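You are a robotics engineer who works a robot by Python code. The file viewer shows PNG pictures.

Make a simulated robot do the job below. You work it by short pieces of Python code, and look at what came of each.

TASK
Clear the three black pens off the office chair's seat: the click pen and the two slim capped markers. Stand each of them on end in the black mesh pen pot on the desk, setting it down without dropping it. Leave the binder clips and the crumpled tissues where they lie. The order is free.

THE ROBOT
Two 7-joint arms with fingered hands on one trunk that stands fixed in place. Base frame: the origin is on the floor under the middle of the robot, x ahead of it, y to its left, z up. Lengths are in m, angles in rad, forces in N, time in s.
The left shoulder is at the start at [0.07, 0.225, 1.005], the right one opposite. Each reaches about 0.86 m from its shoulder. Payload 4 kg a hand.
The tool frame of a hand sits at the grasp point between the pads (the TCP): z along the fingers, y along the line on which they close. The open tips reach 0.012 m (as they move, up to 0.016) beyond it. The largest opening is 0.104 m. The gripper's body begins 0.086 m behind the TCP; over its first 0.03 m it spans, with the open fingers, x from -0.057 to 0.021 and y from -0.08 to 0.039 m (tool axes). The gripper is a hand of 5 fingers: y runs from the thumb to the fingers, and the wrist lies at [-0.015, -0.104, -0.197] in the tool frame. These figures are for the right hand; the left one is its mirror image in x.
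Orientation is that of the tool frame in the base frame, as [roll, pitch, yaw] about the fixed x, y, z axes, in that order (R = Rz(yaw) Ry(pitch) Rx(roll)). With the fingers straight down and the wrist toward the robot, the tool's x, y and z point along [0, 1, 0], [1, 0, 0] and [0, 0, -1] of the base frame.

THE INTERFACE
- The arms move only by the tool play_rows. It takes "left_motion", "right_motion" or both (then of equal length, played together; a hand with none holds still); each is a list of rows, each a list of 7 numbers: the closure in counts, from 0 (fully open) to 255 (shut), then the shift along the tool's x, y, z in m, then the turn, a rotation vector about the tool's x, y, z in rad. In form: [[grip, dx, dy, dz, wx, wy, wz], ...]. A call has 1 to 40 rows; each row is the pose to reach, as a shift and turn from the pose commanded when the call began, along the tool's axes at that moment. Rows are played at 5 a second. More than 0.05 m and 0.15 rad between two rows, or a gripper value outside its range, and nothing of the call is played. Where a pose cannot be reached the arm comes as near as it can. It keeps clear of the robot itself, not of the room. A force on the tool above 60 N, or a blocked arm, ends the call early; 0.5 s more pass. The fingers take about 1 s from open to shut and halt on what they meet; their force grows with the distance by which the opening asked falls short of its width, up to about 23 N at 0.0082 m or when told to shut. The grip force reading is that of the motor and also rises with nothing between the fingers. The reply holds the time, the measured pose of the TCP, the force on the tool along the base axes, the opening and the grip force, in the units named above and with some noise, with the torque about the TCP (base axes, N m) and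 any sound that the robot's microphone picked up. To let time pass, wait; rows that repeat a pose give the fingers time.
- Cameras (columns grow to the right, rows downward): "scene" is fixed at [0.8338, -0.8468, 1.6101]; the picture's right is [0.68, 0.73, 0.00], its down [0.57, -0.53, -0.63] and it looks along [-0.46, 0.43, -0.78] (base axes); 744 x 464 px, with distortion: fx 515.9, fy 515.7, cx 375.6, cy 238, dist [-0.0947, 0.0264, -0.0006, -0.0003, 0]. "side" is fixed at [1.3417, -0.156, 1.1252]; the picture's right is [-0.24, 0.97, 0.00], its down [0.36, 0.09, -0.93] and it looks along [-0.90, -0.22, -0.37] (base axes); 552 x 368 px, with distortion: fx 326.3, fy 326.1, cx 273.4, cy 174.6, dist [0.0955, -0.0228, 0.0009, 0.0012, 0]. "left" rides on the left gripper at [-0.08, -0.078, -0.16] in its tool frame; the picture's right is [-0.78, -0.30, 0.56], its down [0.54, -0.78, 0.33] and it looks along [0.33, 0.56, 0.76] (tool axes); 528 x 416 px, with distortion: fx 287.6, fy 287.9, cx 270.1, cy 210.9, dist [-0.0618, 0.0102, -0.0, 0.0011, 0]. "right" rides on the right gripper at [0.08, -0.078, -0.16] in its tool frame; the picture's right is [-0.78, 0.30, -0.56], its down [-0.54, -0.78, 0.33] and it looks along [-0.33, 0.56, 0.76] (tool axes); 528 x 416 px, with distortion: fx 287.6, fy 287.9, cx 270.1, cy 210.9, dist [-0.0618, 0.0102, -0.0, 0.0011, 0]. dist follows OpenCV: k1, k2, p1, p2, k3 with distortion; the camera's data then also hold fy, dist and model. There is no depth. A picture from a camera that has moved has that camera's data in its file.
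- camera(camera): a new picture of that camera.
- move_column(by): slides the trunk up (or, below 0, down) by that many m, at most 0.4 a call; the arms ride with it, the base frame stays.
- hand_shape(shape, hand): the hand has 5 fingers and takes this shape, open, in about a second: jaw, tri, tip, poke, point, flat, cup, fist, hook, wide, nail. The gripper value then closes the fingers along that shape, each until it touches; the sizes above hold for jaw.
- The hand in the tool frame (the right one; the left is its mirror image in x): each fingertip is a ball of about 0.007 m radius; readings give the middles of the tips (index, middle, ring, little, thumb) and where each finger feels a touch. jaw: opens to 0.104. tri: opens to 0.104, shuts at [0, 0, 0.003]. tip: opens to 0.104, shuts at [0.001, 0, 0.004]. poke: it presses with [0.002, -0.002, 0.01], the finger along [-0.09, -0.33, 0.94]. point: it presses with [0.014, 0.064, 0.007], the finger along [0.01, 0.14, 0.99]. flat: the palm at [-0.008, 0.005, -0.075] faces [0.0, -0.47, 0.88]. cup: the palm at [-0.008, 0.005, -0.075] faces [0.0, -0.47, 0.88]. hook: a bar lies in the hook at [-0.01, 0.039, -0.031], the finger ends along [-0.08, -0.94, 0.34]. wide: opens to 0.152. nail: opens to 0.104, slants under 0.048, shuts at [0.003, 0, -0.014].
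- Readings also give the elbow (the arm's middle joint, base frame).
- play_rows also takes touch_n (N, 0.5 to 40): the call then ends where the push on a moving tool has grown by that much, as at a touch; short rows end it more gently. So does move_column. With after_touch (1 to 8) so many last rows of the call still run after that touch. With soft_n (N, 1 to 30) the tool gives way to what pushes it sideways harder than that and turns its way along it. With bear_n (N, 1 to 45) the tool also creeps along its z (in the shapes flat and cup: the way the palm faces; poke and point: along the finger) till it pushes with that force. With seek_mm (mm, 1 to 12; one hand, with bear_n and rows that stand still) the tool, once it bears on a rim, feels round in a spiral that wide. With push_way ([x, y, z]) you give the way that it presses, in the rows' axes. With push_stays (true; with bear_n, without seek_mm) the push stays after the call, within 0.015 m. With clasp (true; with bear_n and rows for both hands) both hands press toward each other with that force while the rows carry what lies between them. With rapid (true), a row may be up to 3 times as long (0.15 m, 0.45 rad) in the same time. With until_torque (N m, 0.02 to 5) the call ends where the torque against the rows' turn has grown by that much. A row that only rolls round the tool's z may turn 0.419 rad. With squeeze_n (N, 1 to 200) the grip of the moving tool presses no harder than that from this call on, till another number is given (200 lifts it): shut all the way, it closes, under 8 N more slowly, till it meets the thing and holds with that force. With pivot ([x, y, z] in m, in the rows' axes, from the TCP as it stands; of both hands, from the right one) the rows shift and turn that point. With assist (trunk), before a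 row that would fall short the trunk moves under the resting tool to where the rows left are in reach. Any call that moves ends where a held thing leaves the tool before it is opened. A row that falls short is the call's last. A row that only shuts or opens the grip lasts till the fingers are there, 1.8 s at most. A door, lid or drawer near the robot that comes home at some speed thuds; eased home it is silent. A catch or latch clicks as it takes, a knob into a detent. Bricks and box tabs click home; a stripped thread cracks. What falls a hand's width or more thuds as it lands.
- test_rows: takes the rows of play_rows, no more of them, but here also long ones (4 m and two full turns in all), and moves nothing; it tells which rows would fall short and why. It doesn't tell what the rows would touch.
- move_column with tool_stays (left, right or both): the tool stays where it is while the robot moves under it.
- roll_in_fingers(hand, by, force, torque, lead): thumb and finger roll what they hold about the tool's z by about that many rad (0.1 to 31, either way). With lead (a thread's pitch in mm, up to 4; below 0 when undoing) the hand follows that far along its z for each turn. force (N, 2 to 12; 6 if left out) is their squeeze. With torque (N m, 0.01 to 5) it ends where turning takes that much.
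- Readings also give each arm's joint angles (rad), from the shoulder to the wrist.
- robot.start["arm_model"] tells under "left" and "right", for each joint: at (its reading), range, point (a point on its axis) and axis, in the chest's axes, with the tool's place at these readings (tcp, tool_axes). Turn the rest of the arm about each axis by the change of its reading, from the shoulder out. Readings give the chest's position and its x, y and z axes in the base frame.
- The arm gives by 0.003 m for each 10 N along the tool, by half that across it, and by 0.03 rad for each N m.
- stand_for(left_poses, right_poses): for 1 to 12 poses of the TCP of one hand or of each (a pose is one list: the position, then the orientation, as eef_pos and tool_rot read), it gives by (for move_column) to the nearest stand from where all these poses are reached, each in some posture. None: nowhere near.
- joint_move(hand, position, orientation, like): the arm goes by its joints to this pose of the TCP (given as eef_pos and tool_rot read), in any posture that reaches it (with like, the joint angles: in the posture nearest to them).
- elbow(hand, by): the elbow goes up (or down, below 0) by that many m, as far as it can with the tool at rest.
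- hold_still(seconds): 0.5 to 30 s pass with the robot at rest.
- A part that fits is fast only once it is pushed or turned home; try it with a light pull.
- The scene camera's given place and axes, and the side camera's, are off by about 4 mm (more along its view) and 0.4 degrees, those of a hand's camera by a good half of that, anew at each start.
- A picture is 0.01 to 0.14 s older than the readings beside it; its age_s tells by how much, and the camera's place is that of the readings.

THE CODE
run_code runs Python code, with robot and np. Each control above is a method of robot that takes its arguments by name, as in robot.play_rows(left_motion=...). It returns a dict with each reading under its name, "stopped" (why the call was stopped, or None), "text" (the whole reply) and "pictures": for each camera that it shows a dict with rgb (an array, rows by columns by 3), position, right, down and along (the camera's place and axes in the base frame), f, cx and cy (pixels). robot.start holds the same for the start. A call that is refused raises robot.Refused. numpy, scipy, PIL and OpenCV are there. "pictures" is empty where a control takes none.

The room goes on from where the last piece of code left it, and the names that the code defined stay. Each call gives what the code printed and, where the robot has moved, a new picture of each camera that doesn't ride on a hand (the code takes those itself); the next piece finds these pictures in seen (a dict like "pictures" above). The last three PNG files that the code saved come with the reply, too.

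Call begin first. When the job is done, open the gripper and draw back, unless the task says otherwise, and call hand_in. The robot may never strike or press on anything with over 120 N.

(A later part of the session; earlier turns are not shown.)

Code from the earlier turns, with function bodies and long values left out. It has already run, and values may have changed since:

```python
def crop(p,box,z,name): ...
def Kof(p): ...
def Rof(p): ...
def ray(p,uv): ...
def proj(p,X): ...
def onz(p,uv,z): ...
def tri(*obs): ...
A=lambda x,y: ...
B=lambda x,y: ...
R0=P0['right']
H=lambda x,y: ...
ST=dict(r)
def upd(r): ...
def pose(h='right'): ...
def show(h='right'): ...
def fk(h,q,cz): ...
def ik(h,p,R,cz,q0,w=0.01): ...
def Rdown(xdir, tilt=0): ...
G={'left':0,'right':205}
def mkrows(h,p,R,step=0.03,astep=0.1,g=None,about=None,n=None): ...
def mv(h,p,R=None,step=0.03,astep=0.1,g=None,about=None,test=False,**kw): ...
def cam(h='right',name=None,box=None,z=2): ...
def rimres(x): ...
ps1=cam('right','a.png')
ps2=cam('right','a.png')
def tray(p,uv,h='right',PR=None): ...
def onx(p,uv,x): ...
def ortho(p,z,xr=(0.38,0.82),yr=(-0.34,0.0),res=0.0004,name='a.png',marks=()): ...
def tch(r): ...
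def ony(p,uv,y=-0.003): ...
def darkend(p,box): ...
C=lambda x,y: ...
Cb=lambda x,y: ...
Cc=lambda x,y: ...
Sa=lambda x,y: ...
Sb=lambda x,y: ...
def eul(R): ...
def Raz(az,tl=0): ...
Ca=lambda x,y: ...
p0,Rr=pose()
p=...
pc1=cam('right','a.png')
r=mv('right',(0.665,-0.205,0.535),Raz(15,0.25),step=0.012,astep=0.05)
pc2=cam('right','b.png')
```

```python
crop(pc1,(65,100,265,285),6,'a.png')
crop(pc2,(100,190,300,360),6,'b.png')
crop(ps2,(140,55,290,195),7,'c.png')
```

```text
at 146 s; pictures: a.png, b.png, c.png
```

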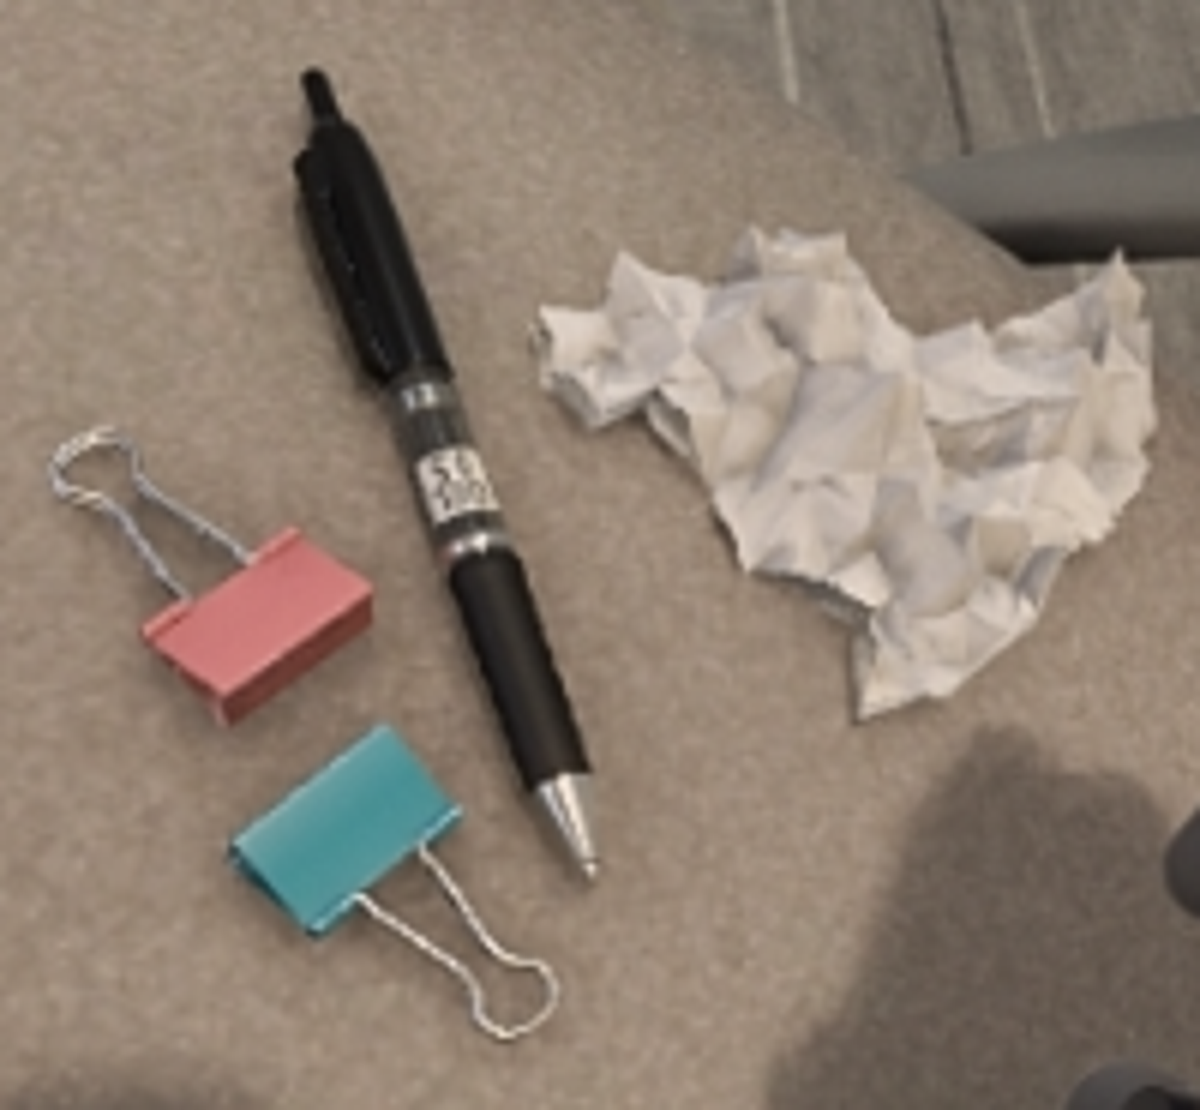

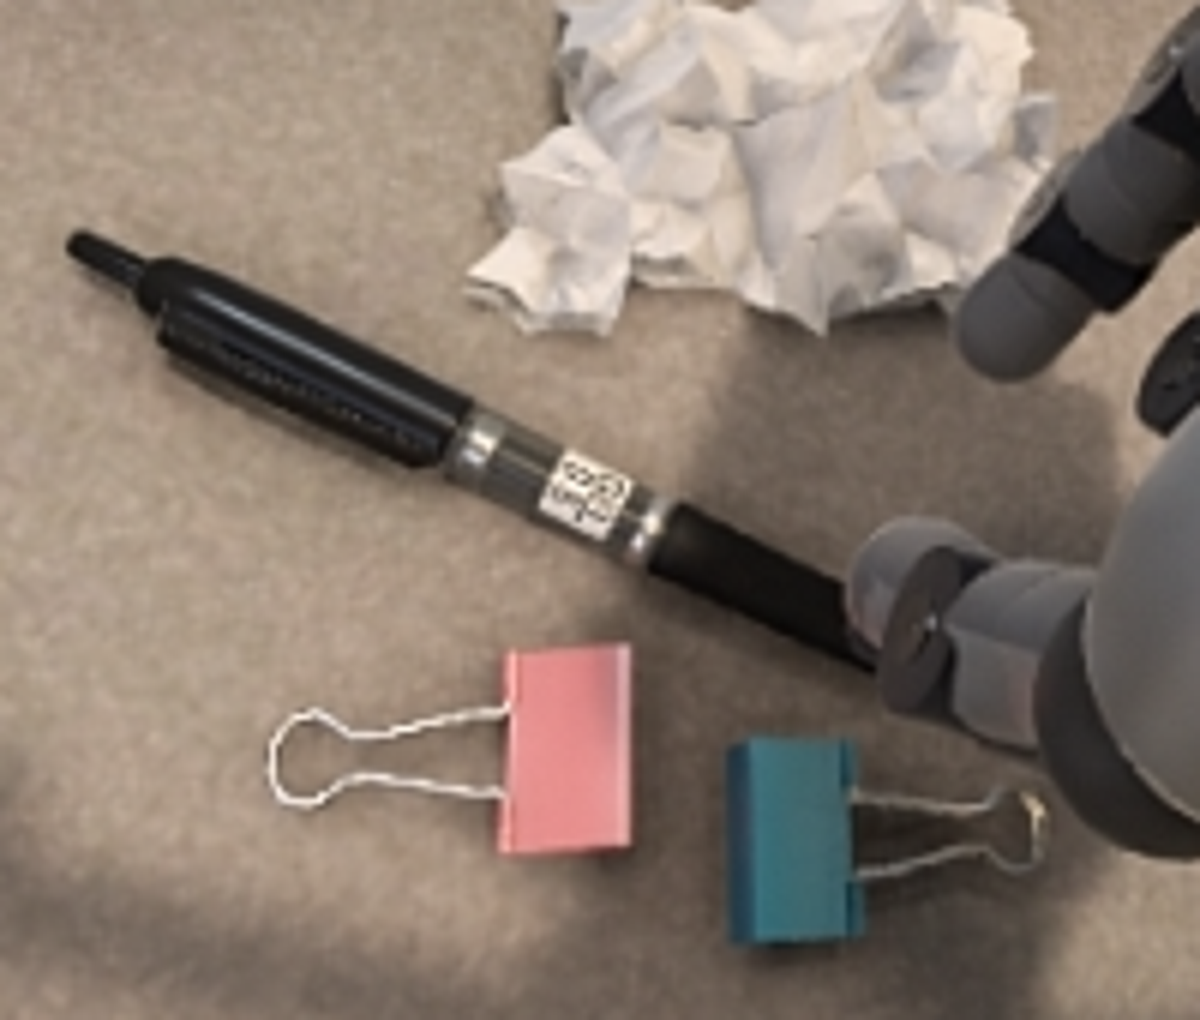

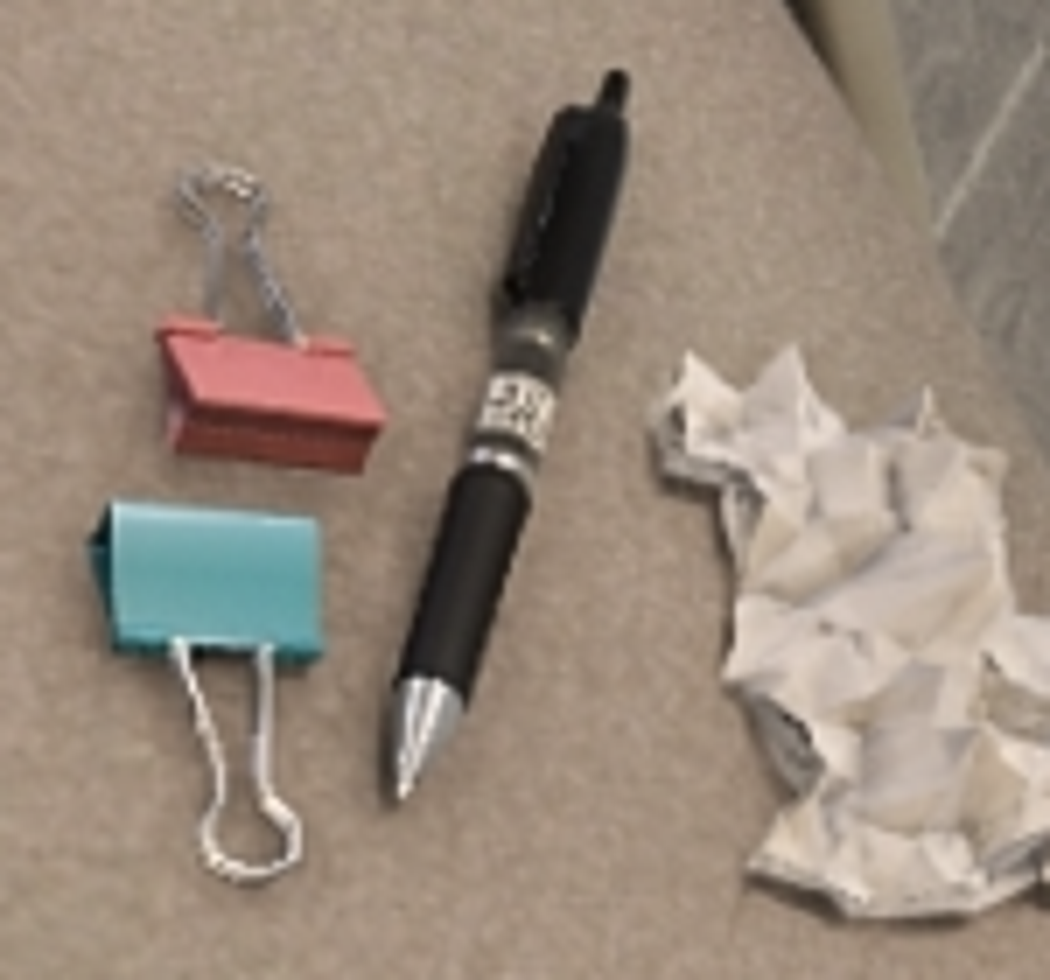

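```python
a_=lambda x,y:(pc1,(65+x/6-0.5,100+y/6-0.5));b_=lambda x,y:(pc2,(100+x/6-0.5,190+y/6-0.5));c_=lambda x,y:(ps2,(140+x/7-0.5,55+y/7-0.5))
F={'tip':[a_(592,880),c_(401,799)],'btn':[a_(312,70),b_(68,241),c_(619,70)],'gripend':[a_(482,553),b_(665,537),c_(498,472)],
'pink_back_top':[a_(372,589),b_(630,645),c_(386,419)],'pink_front':[a_(293,528),b_(508,650),c_(354,343)],'pink_far_back':[a_(221,697),b_(631,847),c_(185,405)],'pink_far_front':[a_(142,630),b_(500,852),c_(158,322)],
'pink_loop':[a_(62,445),b_(270,760),c_(212,168)],
'teal_back_top':[a_(383,724),b_(748,739),c_(318,520)],'teal_front':[a_(462,812),b_(852,741),c_(325,650)],'teal_far_back':[a_(232,848),b_(748,942),c_(111,503)],'teal_loop':[a_(540,1022),b_(1040,835),c_(247,878)],
'tis1':[a_(540,307),b_(468,272),c_(688,350)],'tis2':[a_(592,428),b_(608,333),c_(665,472)],'tis3':[a_(746,568),b_(822,335),c_(724,680)],'tis4':[a_(858,719),c_(750,868)],'tis5':[a_(622,253),b_(503,165),c_(794,343)]}
X={k:tri(*v) for k,v in F.items()}
btn=X['btn'][0];ge=X['gripend'][0];u=btn-ge;u[2]=0;u/=np.linalg.norm(u);n=np.array([-u[1],u[0],0]);tip=onz(pc1,a_(592,880)[1],ge[2]-0.001)
print('az',np.degrees(np.arctan2(u[1],u[0])),tip)
for k,(x,e) in X.items(): print('%15s'%k,x,e,' s=%.4f n=%.4f'%((x-tip)@u,(x-tip)@n))
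ortho(pc2,0.470,xr=(0.61,0.79),yr=(-0.26,-0.12),res=0.0002,name='a.png')
ortho(pc1,0.470,xr=(0.61,0.79),yr=(-0.26,-0.12),res=0.0002,name='b.png')
```

```text
az 12.456737565608753 [ 0.6404 -0.2021  0.4718]
            tip [ 0.6425 -0.2041  0.4655] [0.0008, 0.0008]  s=0.0016 n=-0.0025
            btn [ 0.7777 -0.1723  0.4699] [0.0001, 0.0006, 0.0007]  s=0.1405 n=-0.0006
        gripend [ 0.6904 -0.1916  0.4728] [0.0004, 0.0008, 0.0008]  s=0.0510 n=-0.0006
  pink_back_top [ 0.6846 -0.1766  0.4741] [0.0005, 0.0003, 0.0007]  s=0.0486 n=0.0153
     pink_front [ 0.6967 -0.1673  0.4692] [0.0006, 0.0001, 0.0008]  s=0.0624 n=0.0218
  pink_far_back [ 0.6688 -0.1572  0.4726] [0.0008, 0.0004, 0.0006]  s=0.0374 n=0.0377
 pink_far_front [ 0.6813 -0.1478  0.4677] [0.0004, 0.0002, 0.0003]  s=0.0516 n=0.0442
      pink_loop [ 0.7109 -0.1391  0.4655] [0.001, 0.0004, 0.0006]  s=0.0824 n=0.0463
  teal_back_top [ 0.6647 -0.177   0.4733] [0.0006, 0.0005, 0.0011]  s=0.0291 n=0.0192
     teal_front [ 0.6526 -0.1867  0.4686] [0.0004, 0.0005, 0.0008]  s=0.0152 n=0.0125
  teal_far_back [ 0.6492 -0.1576  0.4722] [0.0006, 0.0006, 0.0011]  s=0.0182 n=0.0416
      teal_loop [ 0.6224 -0.1943  0.4638] [0.0006, 0.0008, 0.0005]  s=-0.0160 n=0.0115
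           tis1 [ 0.7361 -0.2042  0.4699] [0.0003, 0.0005, 0.0008]  s=0.0929 n=-0.0227
           tis2 [ 0.7156 -0.211   0.4671] [0.0004, 0.0002, 0.0006]  s=0.0715 n=-0.0249
           tis3 [ 0.6914 -0.2331  0.4654] [0.0006, 0.0005, 0.0007]  s=0.0431 n=-0.0413
           tis4 [ 0.6653 -0.2481  0.4658] [0.0009, 0.0009]  s=0.0143 n=-0.0503
           tis5 [ 0.7413 -0.2161  0.4792] [0.0005, 0.0001, 0.0007]  s=0.0955 n=-0.0354
at 146 s; pictures: a.png, b.png
```

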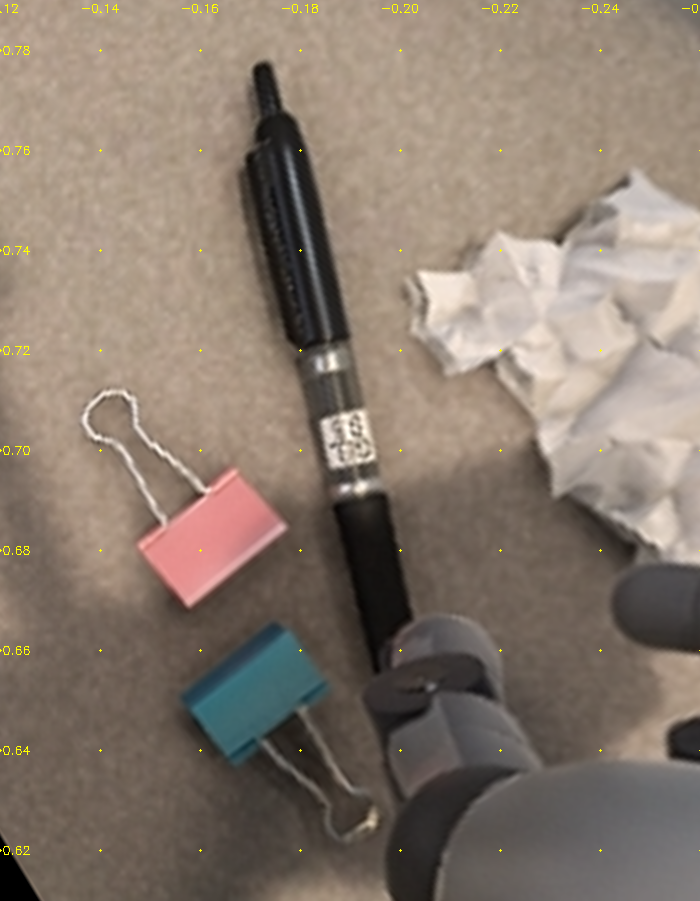

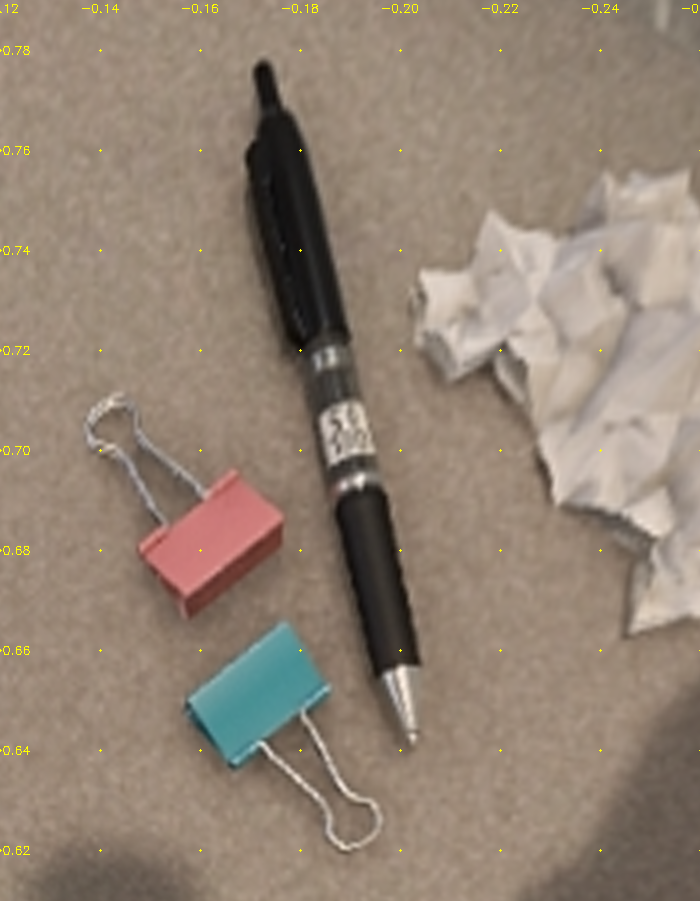

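```python
TP=np.array([0,-0.0005,0.003]);Rc=Raz(12.5,0.32)
for cz in (0.9,0.85,0.8):
    q,e=ik('right',np.array([0.746,-0.178,0.474]),Rc,cz,np.array(ST['right_joint angles']));pts=fk('right',q,cz)[2]
    print(cz,'err %.3f'%e,q.round(2),'elb',pts[3].round(3),'wr',pts[5].round(3),'cam',np.array([0.746,-0.178,0.474])+Rc@[0.08,-0.078,-0.16])
r=upd(robot.move_column(by=-0.085,tool_stays='right'));show()
mv('right',(0.746,-0.178,0.505),Rc,about=TP,test=True)
r=mv('right',(0.746,-0.178,0.505),Rc,about=TP,step=0.006,g=200,touch_n=3);tch(r)
p=cam('right','a.png',(100,150,380,350),4)
def tipmarks(): 
    p0,Rr=pose();return [(p0+Rr@np.array(t))[:2].tolist()+[0.0075] for t in (ST['right_fingertips'][0],ST['right_fingertips'][4])]
ortho(p,0.470,xr=(0.63,0.79),yr=(-0.26,-0.12),res=0.0002,name='b.png',marks=tipmarks())
scn=cam('scene','c.png',(480,220,660,400),5)
```

```text
0.9 err 0.005 [ 1.13 -0.15 -0.99  0.15  0.11 -1.1   2.06] elb [ 0.368 -0.16   0.772] wr [ 0.648 -0.093  0.657] cam [ 0.7541 -0.0963  0.651 ]
0.85 err 0.000 [ 1.09  0.02 -0.97  0.58  0.12 -1.38  2.03] elb [ 0.368 -0.214  0.706] wr [ 0.649 -0.093  0.656] cam [ 0.7541 -0.0963  0.651 ]
0.8 err 0.000 [ 1.12  0.07 -0.95  0.74  0.14 -1.52  1.99] elb [ 0.372 -0.233  0.666] wr [ 0.649 -0.093  0.656] cam [ 0.7541 -0.0963  0.651 ]
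t 148.3 stop None pos [0.666, -0.2039, 0.5341] rot [-3.135, -0.249, 0.258] F [0.9, 0.5, 0.3] M [0.0, 0.04, 0.0] open 0.0191 gf 0.1 
  q [0.976, 0.319, -0.929, 1.311, 0.206, -1.827, 1.96] elb [0.3387, -0.3135, 0.6728] chest 0.8405 tips [-0.0005, 0.0173, 0.0036] [-0.0001, -0.0177, 0.0026]
every row is in reach
right fingertips at the last pose, as now bent (base frame): [[0.75, -0.196, 0.504], [0.721, -0.18, 0.55], [0.703, -0.181, 0.553], [0.69, -0.183, 0.554], [0.742, -0.161, 0.505]]
t 152.3 stop None pos [0.7449, -0.18, 0.5079] rot [-3.14, -0.323, 0.215] F [0.0, 0.0, -0.1] M [-0.01, 0.03, 0.01] open 0.022 gf 0.1 
  q [1.103, 0.073, -0.935, 0.745, 0.122, -1.513, 1.995] elb [0.3707, -0.2327, 0.6986] chest 0.8405 tips [-0.0003, 0.0179, 0.0047] [0.0004, -0.0192, 0.0035]
   touch None meanF None sound []
at 152 s; pictures: scene, side, a.png, b.png, c.png
```

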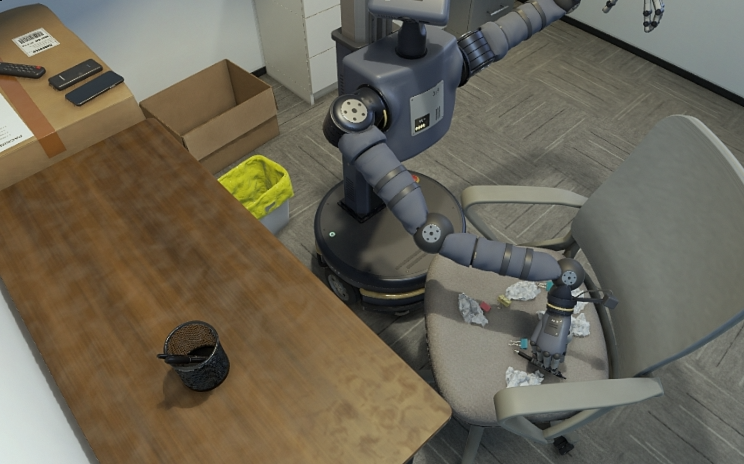

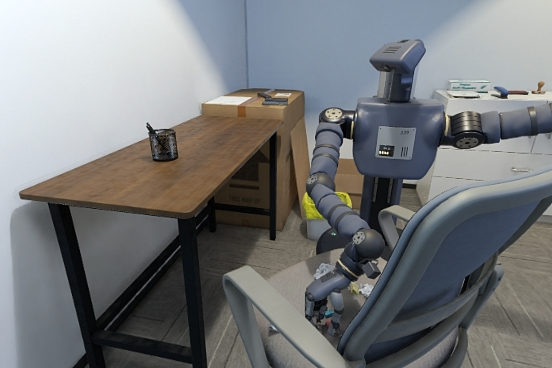

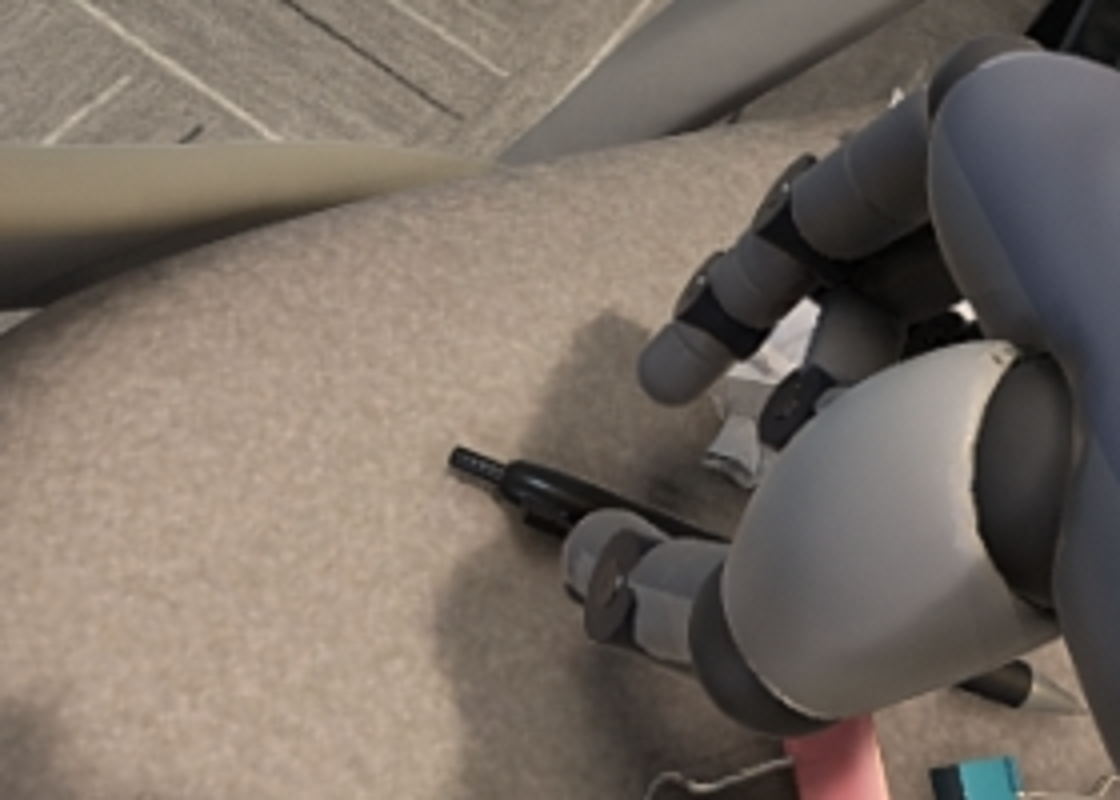

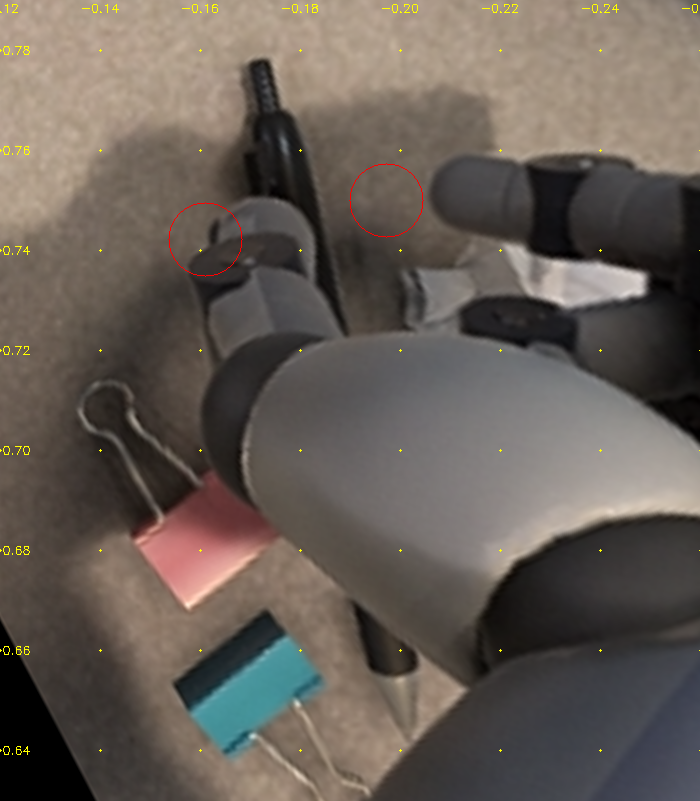

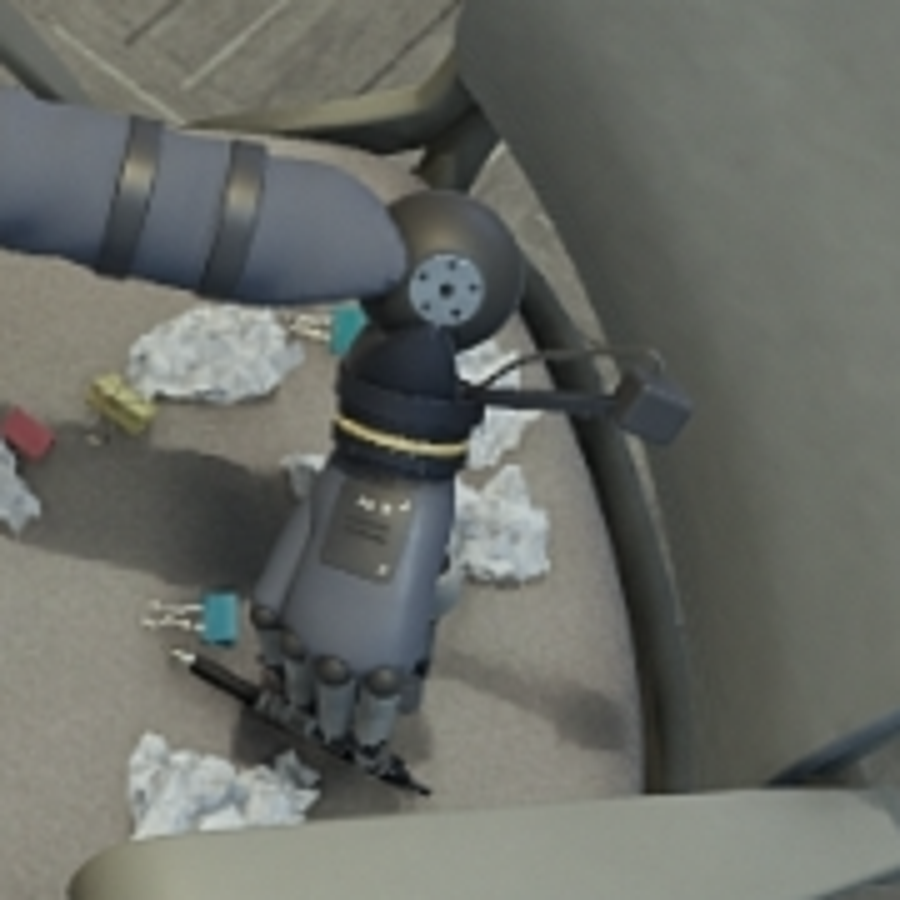

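```python
r=mv('right',(0.746,-0.177,0.479),Rc,about=TP,step=0.004,touch_n=2);tch(r)
p0,Rr=pose();print(p0+Rr@TP)
p=cam('right','b.png',(100,150,380,350),4)
r=mv('right',p0+[0,0,-0.012],None,step=0.0015,touch_n=1.5);tch(r)
p0,Rr=pose();print(p0+Rr@TP)
p=cam('right','a.png',(100,150,380,350),4)
```

```text
t 154.2 stop None pos [0.746, -0.1763, 0.4821] rot [3.134, -0.314, 0.226] F [-0.1, -0.1, -0.2] M [0.03, 0.02, -0.02] open 0.022 gf 0.1 
  q [1.093, 0.033, -0.944, 0.641, 0.105, -1.435, 2.004] elb [0.3698, -0.2187, 0.7002] chest 0.8405 tips [-0.0003, 0.0179, 0.0047] [0.0004, -0.0192, 0.0035]
   touch None meanF None sound []
[ 0.7468 -0.1756  0.4792]
t 155.8 stop stopped in row 6 (right hand): the force on the tool changed by as much as was asked; the commanded pose now lies on the row's line, as far along as the tool got pos [0.7455, -0.1762, 0.4766] rot [3.136, -0.314, 0.225] F [-0.8, -0.1, -0.3] M [0.01, 0.0, 0.0] open 0.0227 gf 0.0 
  q [1.089, 0.024, -0.942, 0.623, 0.101, -1.421, 2.009] elb [0.3713, -0.2175, 0.6977] chest 0.8404 tips [-0.0003, 0.0179, 0.0047] [0.0004, -0.0192, 0.0035]
   touch [None, None, None, None, [-0.0065, -0.0205, 0.0106]] meanF None sound []
[ 0.7463 -0.1755  0.4737]
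at 156 s; pictures: scene, side, b.png, a.png
```

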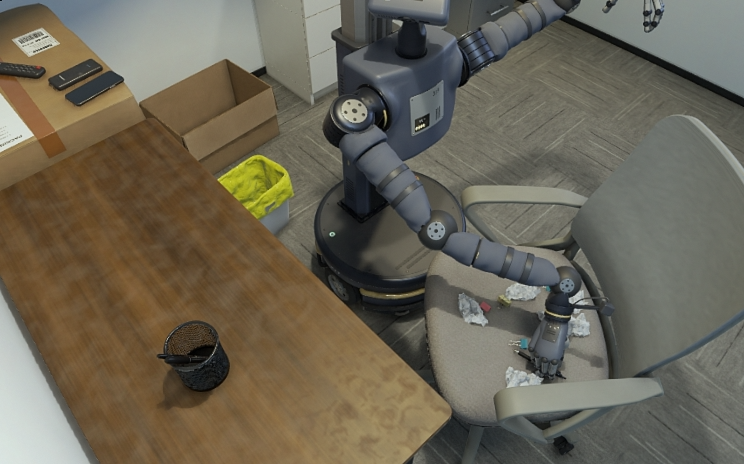

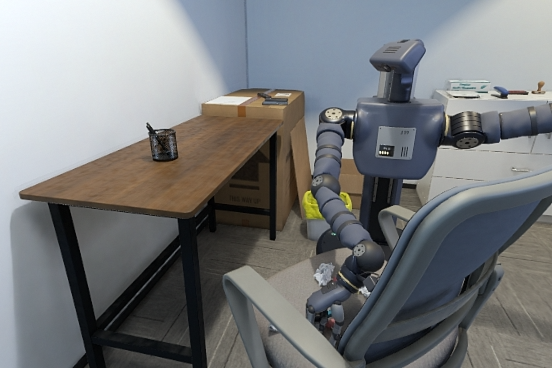

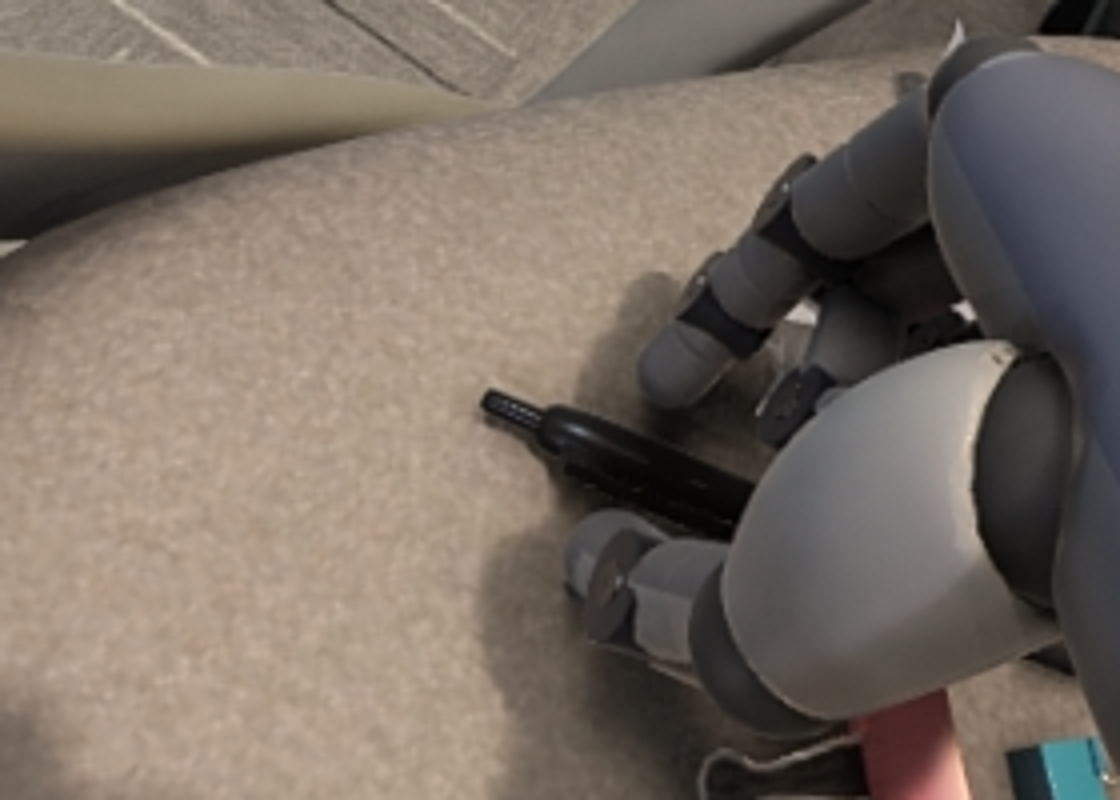

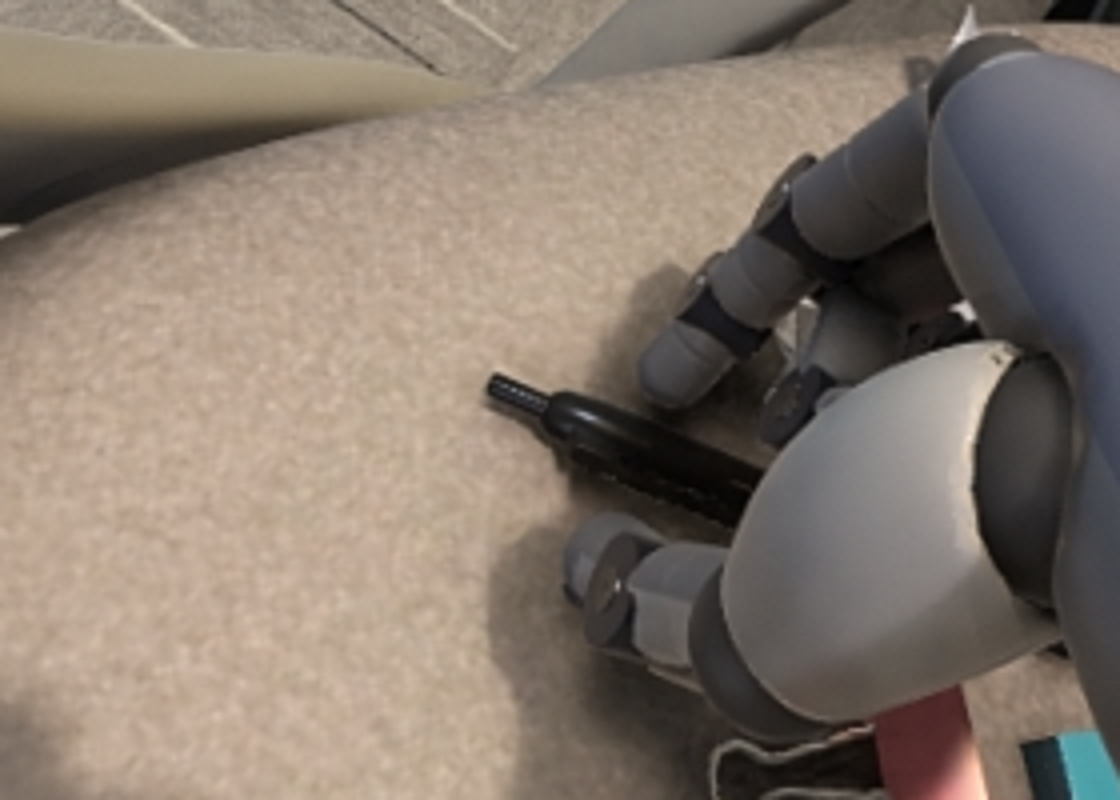

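```python
r=upd(robot.play_rows(right_motion=[[200,0,0.001,0,0,0,0],[200,0,0.002,0,0,0,0]]));show();tch(r)
r=upd(robot.play_rows(right_motion=[[255,0,0,0,0,0,0]]*6,squeeze_n=6));show();tch(r);G['right']=255
p=cam('right','b.png',(100,150,380,350),4)
p0,Rr=pose()
r=mv('right',p0+[0,0,0.008],None,step=0.002);tch(r)
p=cam('right','a.png',(100,150,380,416),4)
scn=cam('scene','c.png',(490,320,590,400),10)
```

```text
t 156.6 stop None pos [0.7448, -0.1781, 0.4772] rot [3.136, -0.314, 0.225] F [-0.1, -0.5, 0.5] M [0.01, -0.03, -0.01] open 0.0228 gf 0.1 
  q [1.086, 0.033, -0.942, 0.637, 0.101, -1.424, 2.007] elb [0.3694, -0.222, 0.6973] chest 0.8404 tips [-0.0003, 0.0179, 0.0047] [0.0004, -0.0192, 0.0035]
   touch None meanF None sound []
t 158.7 stop None pos [0.7448, -0.178, 0.4773] rot [3.134, -0.314, 0.226] F [-0.4, 0.9, 0.8] M [-0.03, 0.02, 0.02] open 0.0098 gf 6.1 
  q [1.086, 0.033, -0.942, 0.635, 0.099, -1.424, 2.007] elb [0.3694, -0.222, 0.6973] chest 0.8404 tips [0.0016, 0.009, 0.0035] [-0.0003, -0.0138, 0.0033]
   touch [[0.0004, 0.0047, 0.0058], None, None, None, [-0.0002, -0.009, 0.0057]] meanF [0.29, -0.05, 0.62] sound []
t 160.2 stop None pos [0.747, -0.1783, 0.4853] rot [3.136, -0.314, 0.225] F [0.6, 0.2, -0.5] M [0.03, 0.0, 0.01] open 0.0099 gf 5.7 
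  q [1.091, 0.042, -0.935, 0.66, 0.103, -1.445, 1.997] elb [0.3677, -0.2251, 0.6946] chest 0.8404 tips [0.0016, 0.009, 0.0035] [-0.0003, -0.0138, 0.0033]
   touch [[0.0012, 0.0051, 0.0061], None, None, None, [0.0001, -0.0091, 0.0058]] meanF None sound []
at 160 s; pictures: scene, side, b.png, a.png, c.png
```

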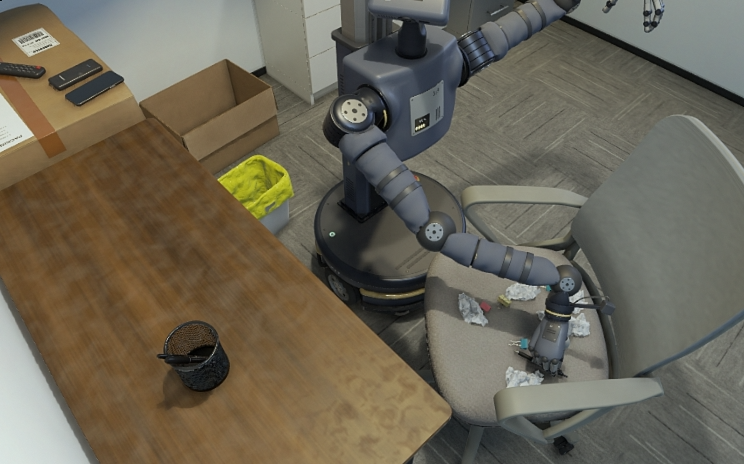

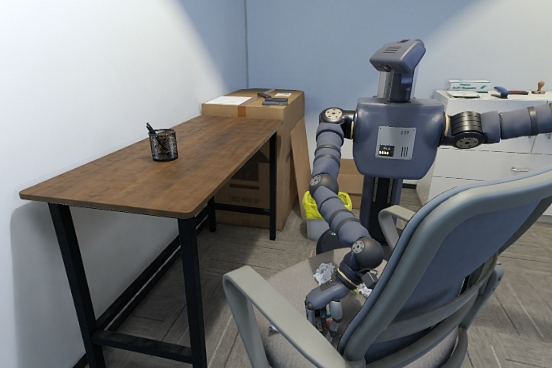

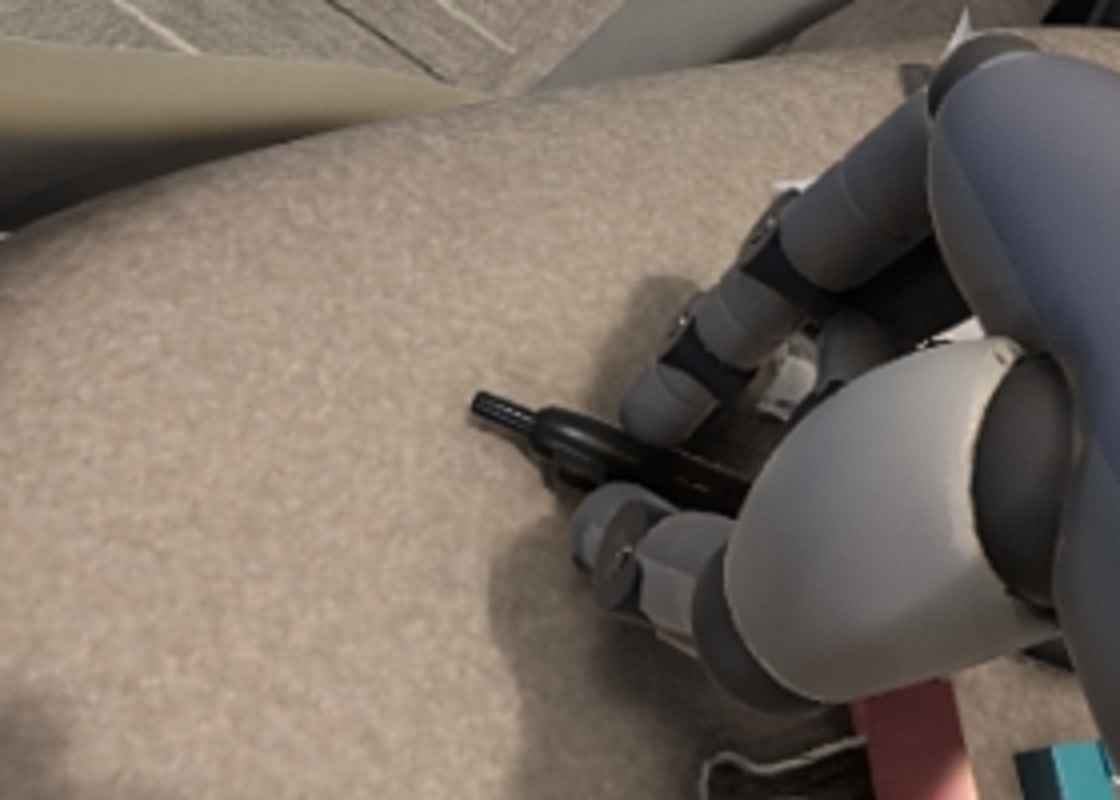

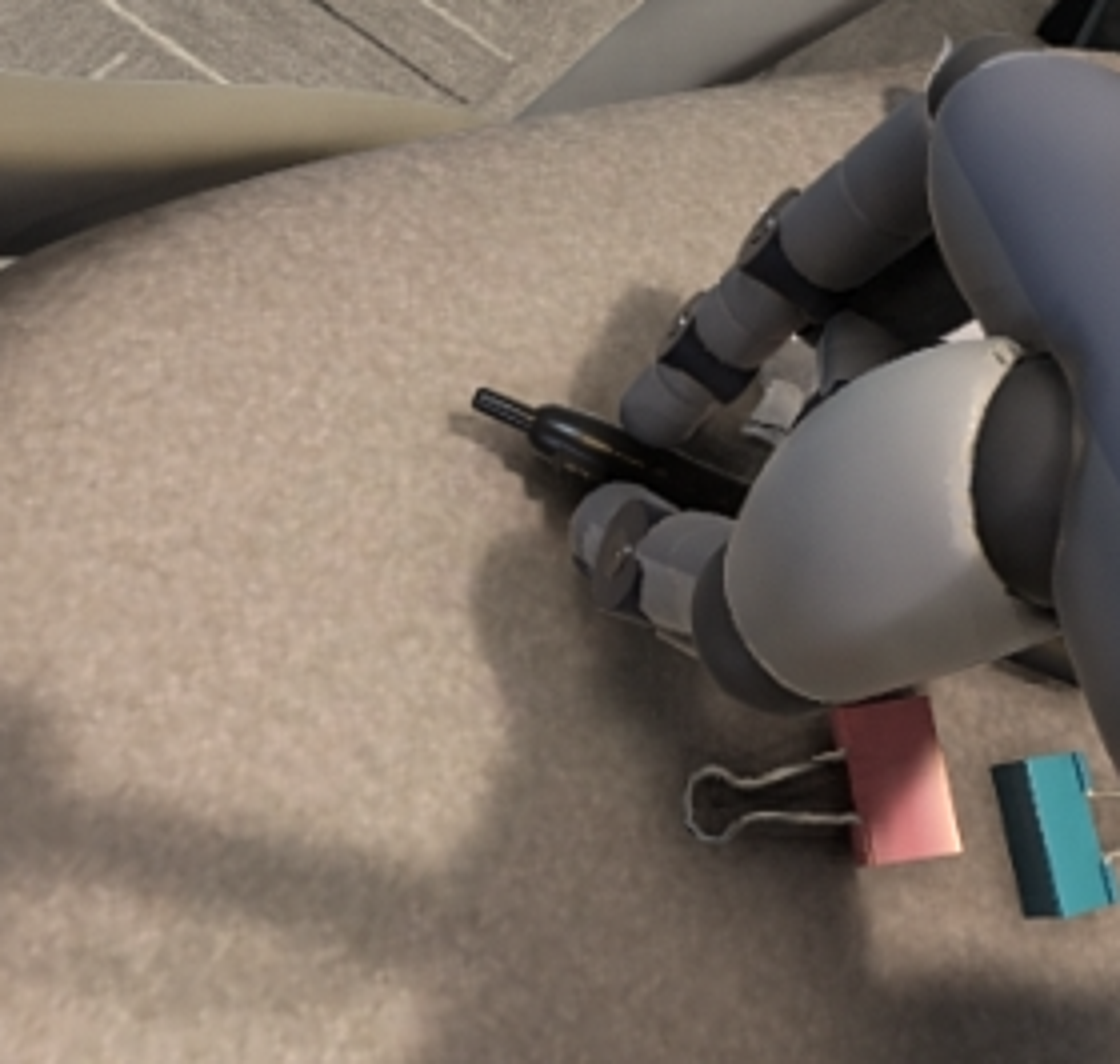

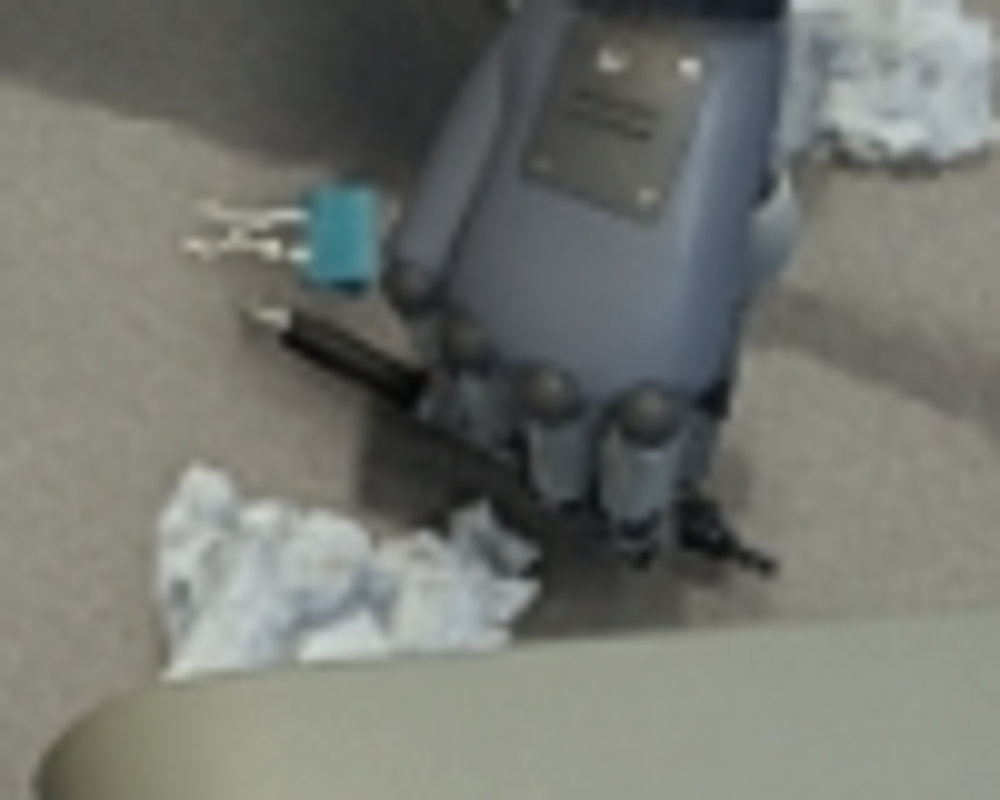

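```python
p0,Rr=pose()
r=mv('right',p0+[-0.004,-0.002,0.035],None,step=0.005);tch(r)
p=cam('right','a.png',(100,150,420,416),3.5)
scn=cam('scene','c.png',(490,320,590,400),10)
sdn=cam('side','b.png',(290,280,360,350),12)
```

```text
t 162.2 stop None pos [0.7432, -0.1808, 0.5223] rot [3.139, -0.316, 0.223] F [-0.5, 0.6, -0.6] M [-0.02, 0.01, 0.05] open 0.0099 gf 6.3 
  q [1.1, 0.093, -0.913, 0.801, 0.112, -1.555, 1.965] elb [0.3704, -0.2412, 0.7003] chest 0.8404 tips [0.0016, 0.009, 0.0035] [-0.0003, -0.0138, 0.0033]
   touch [[0.0006, 0.0049, 0.0059], None, None, None, [0.0006, -0.0088, 0.005]] meanF None sound []
at 162 s; pictures: scene, side, a.png, c.png, b.png
```

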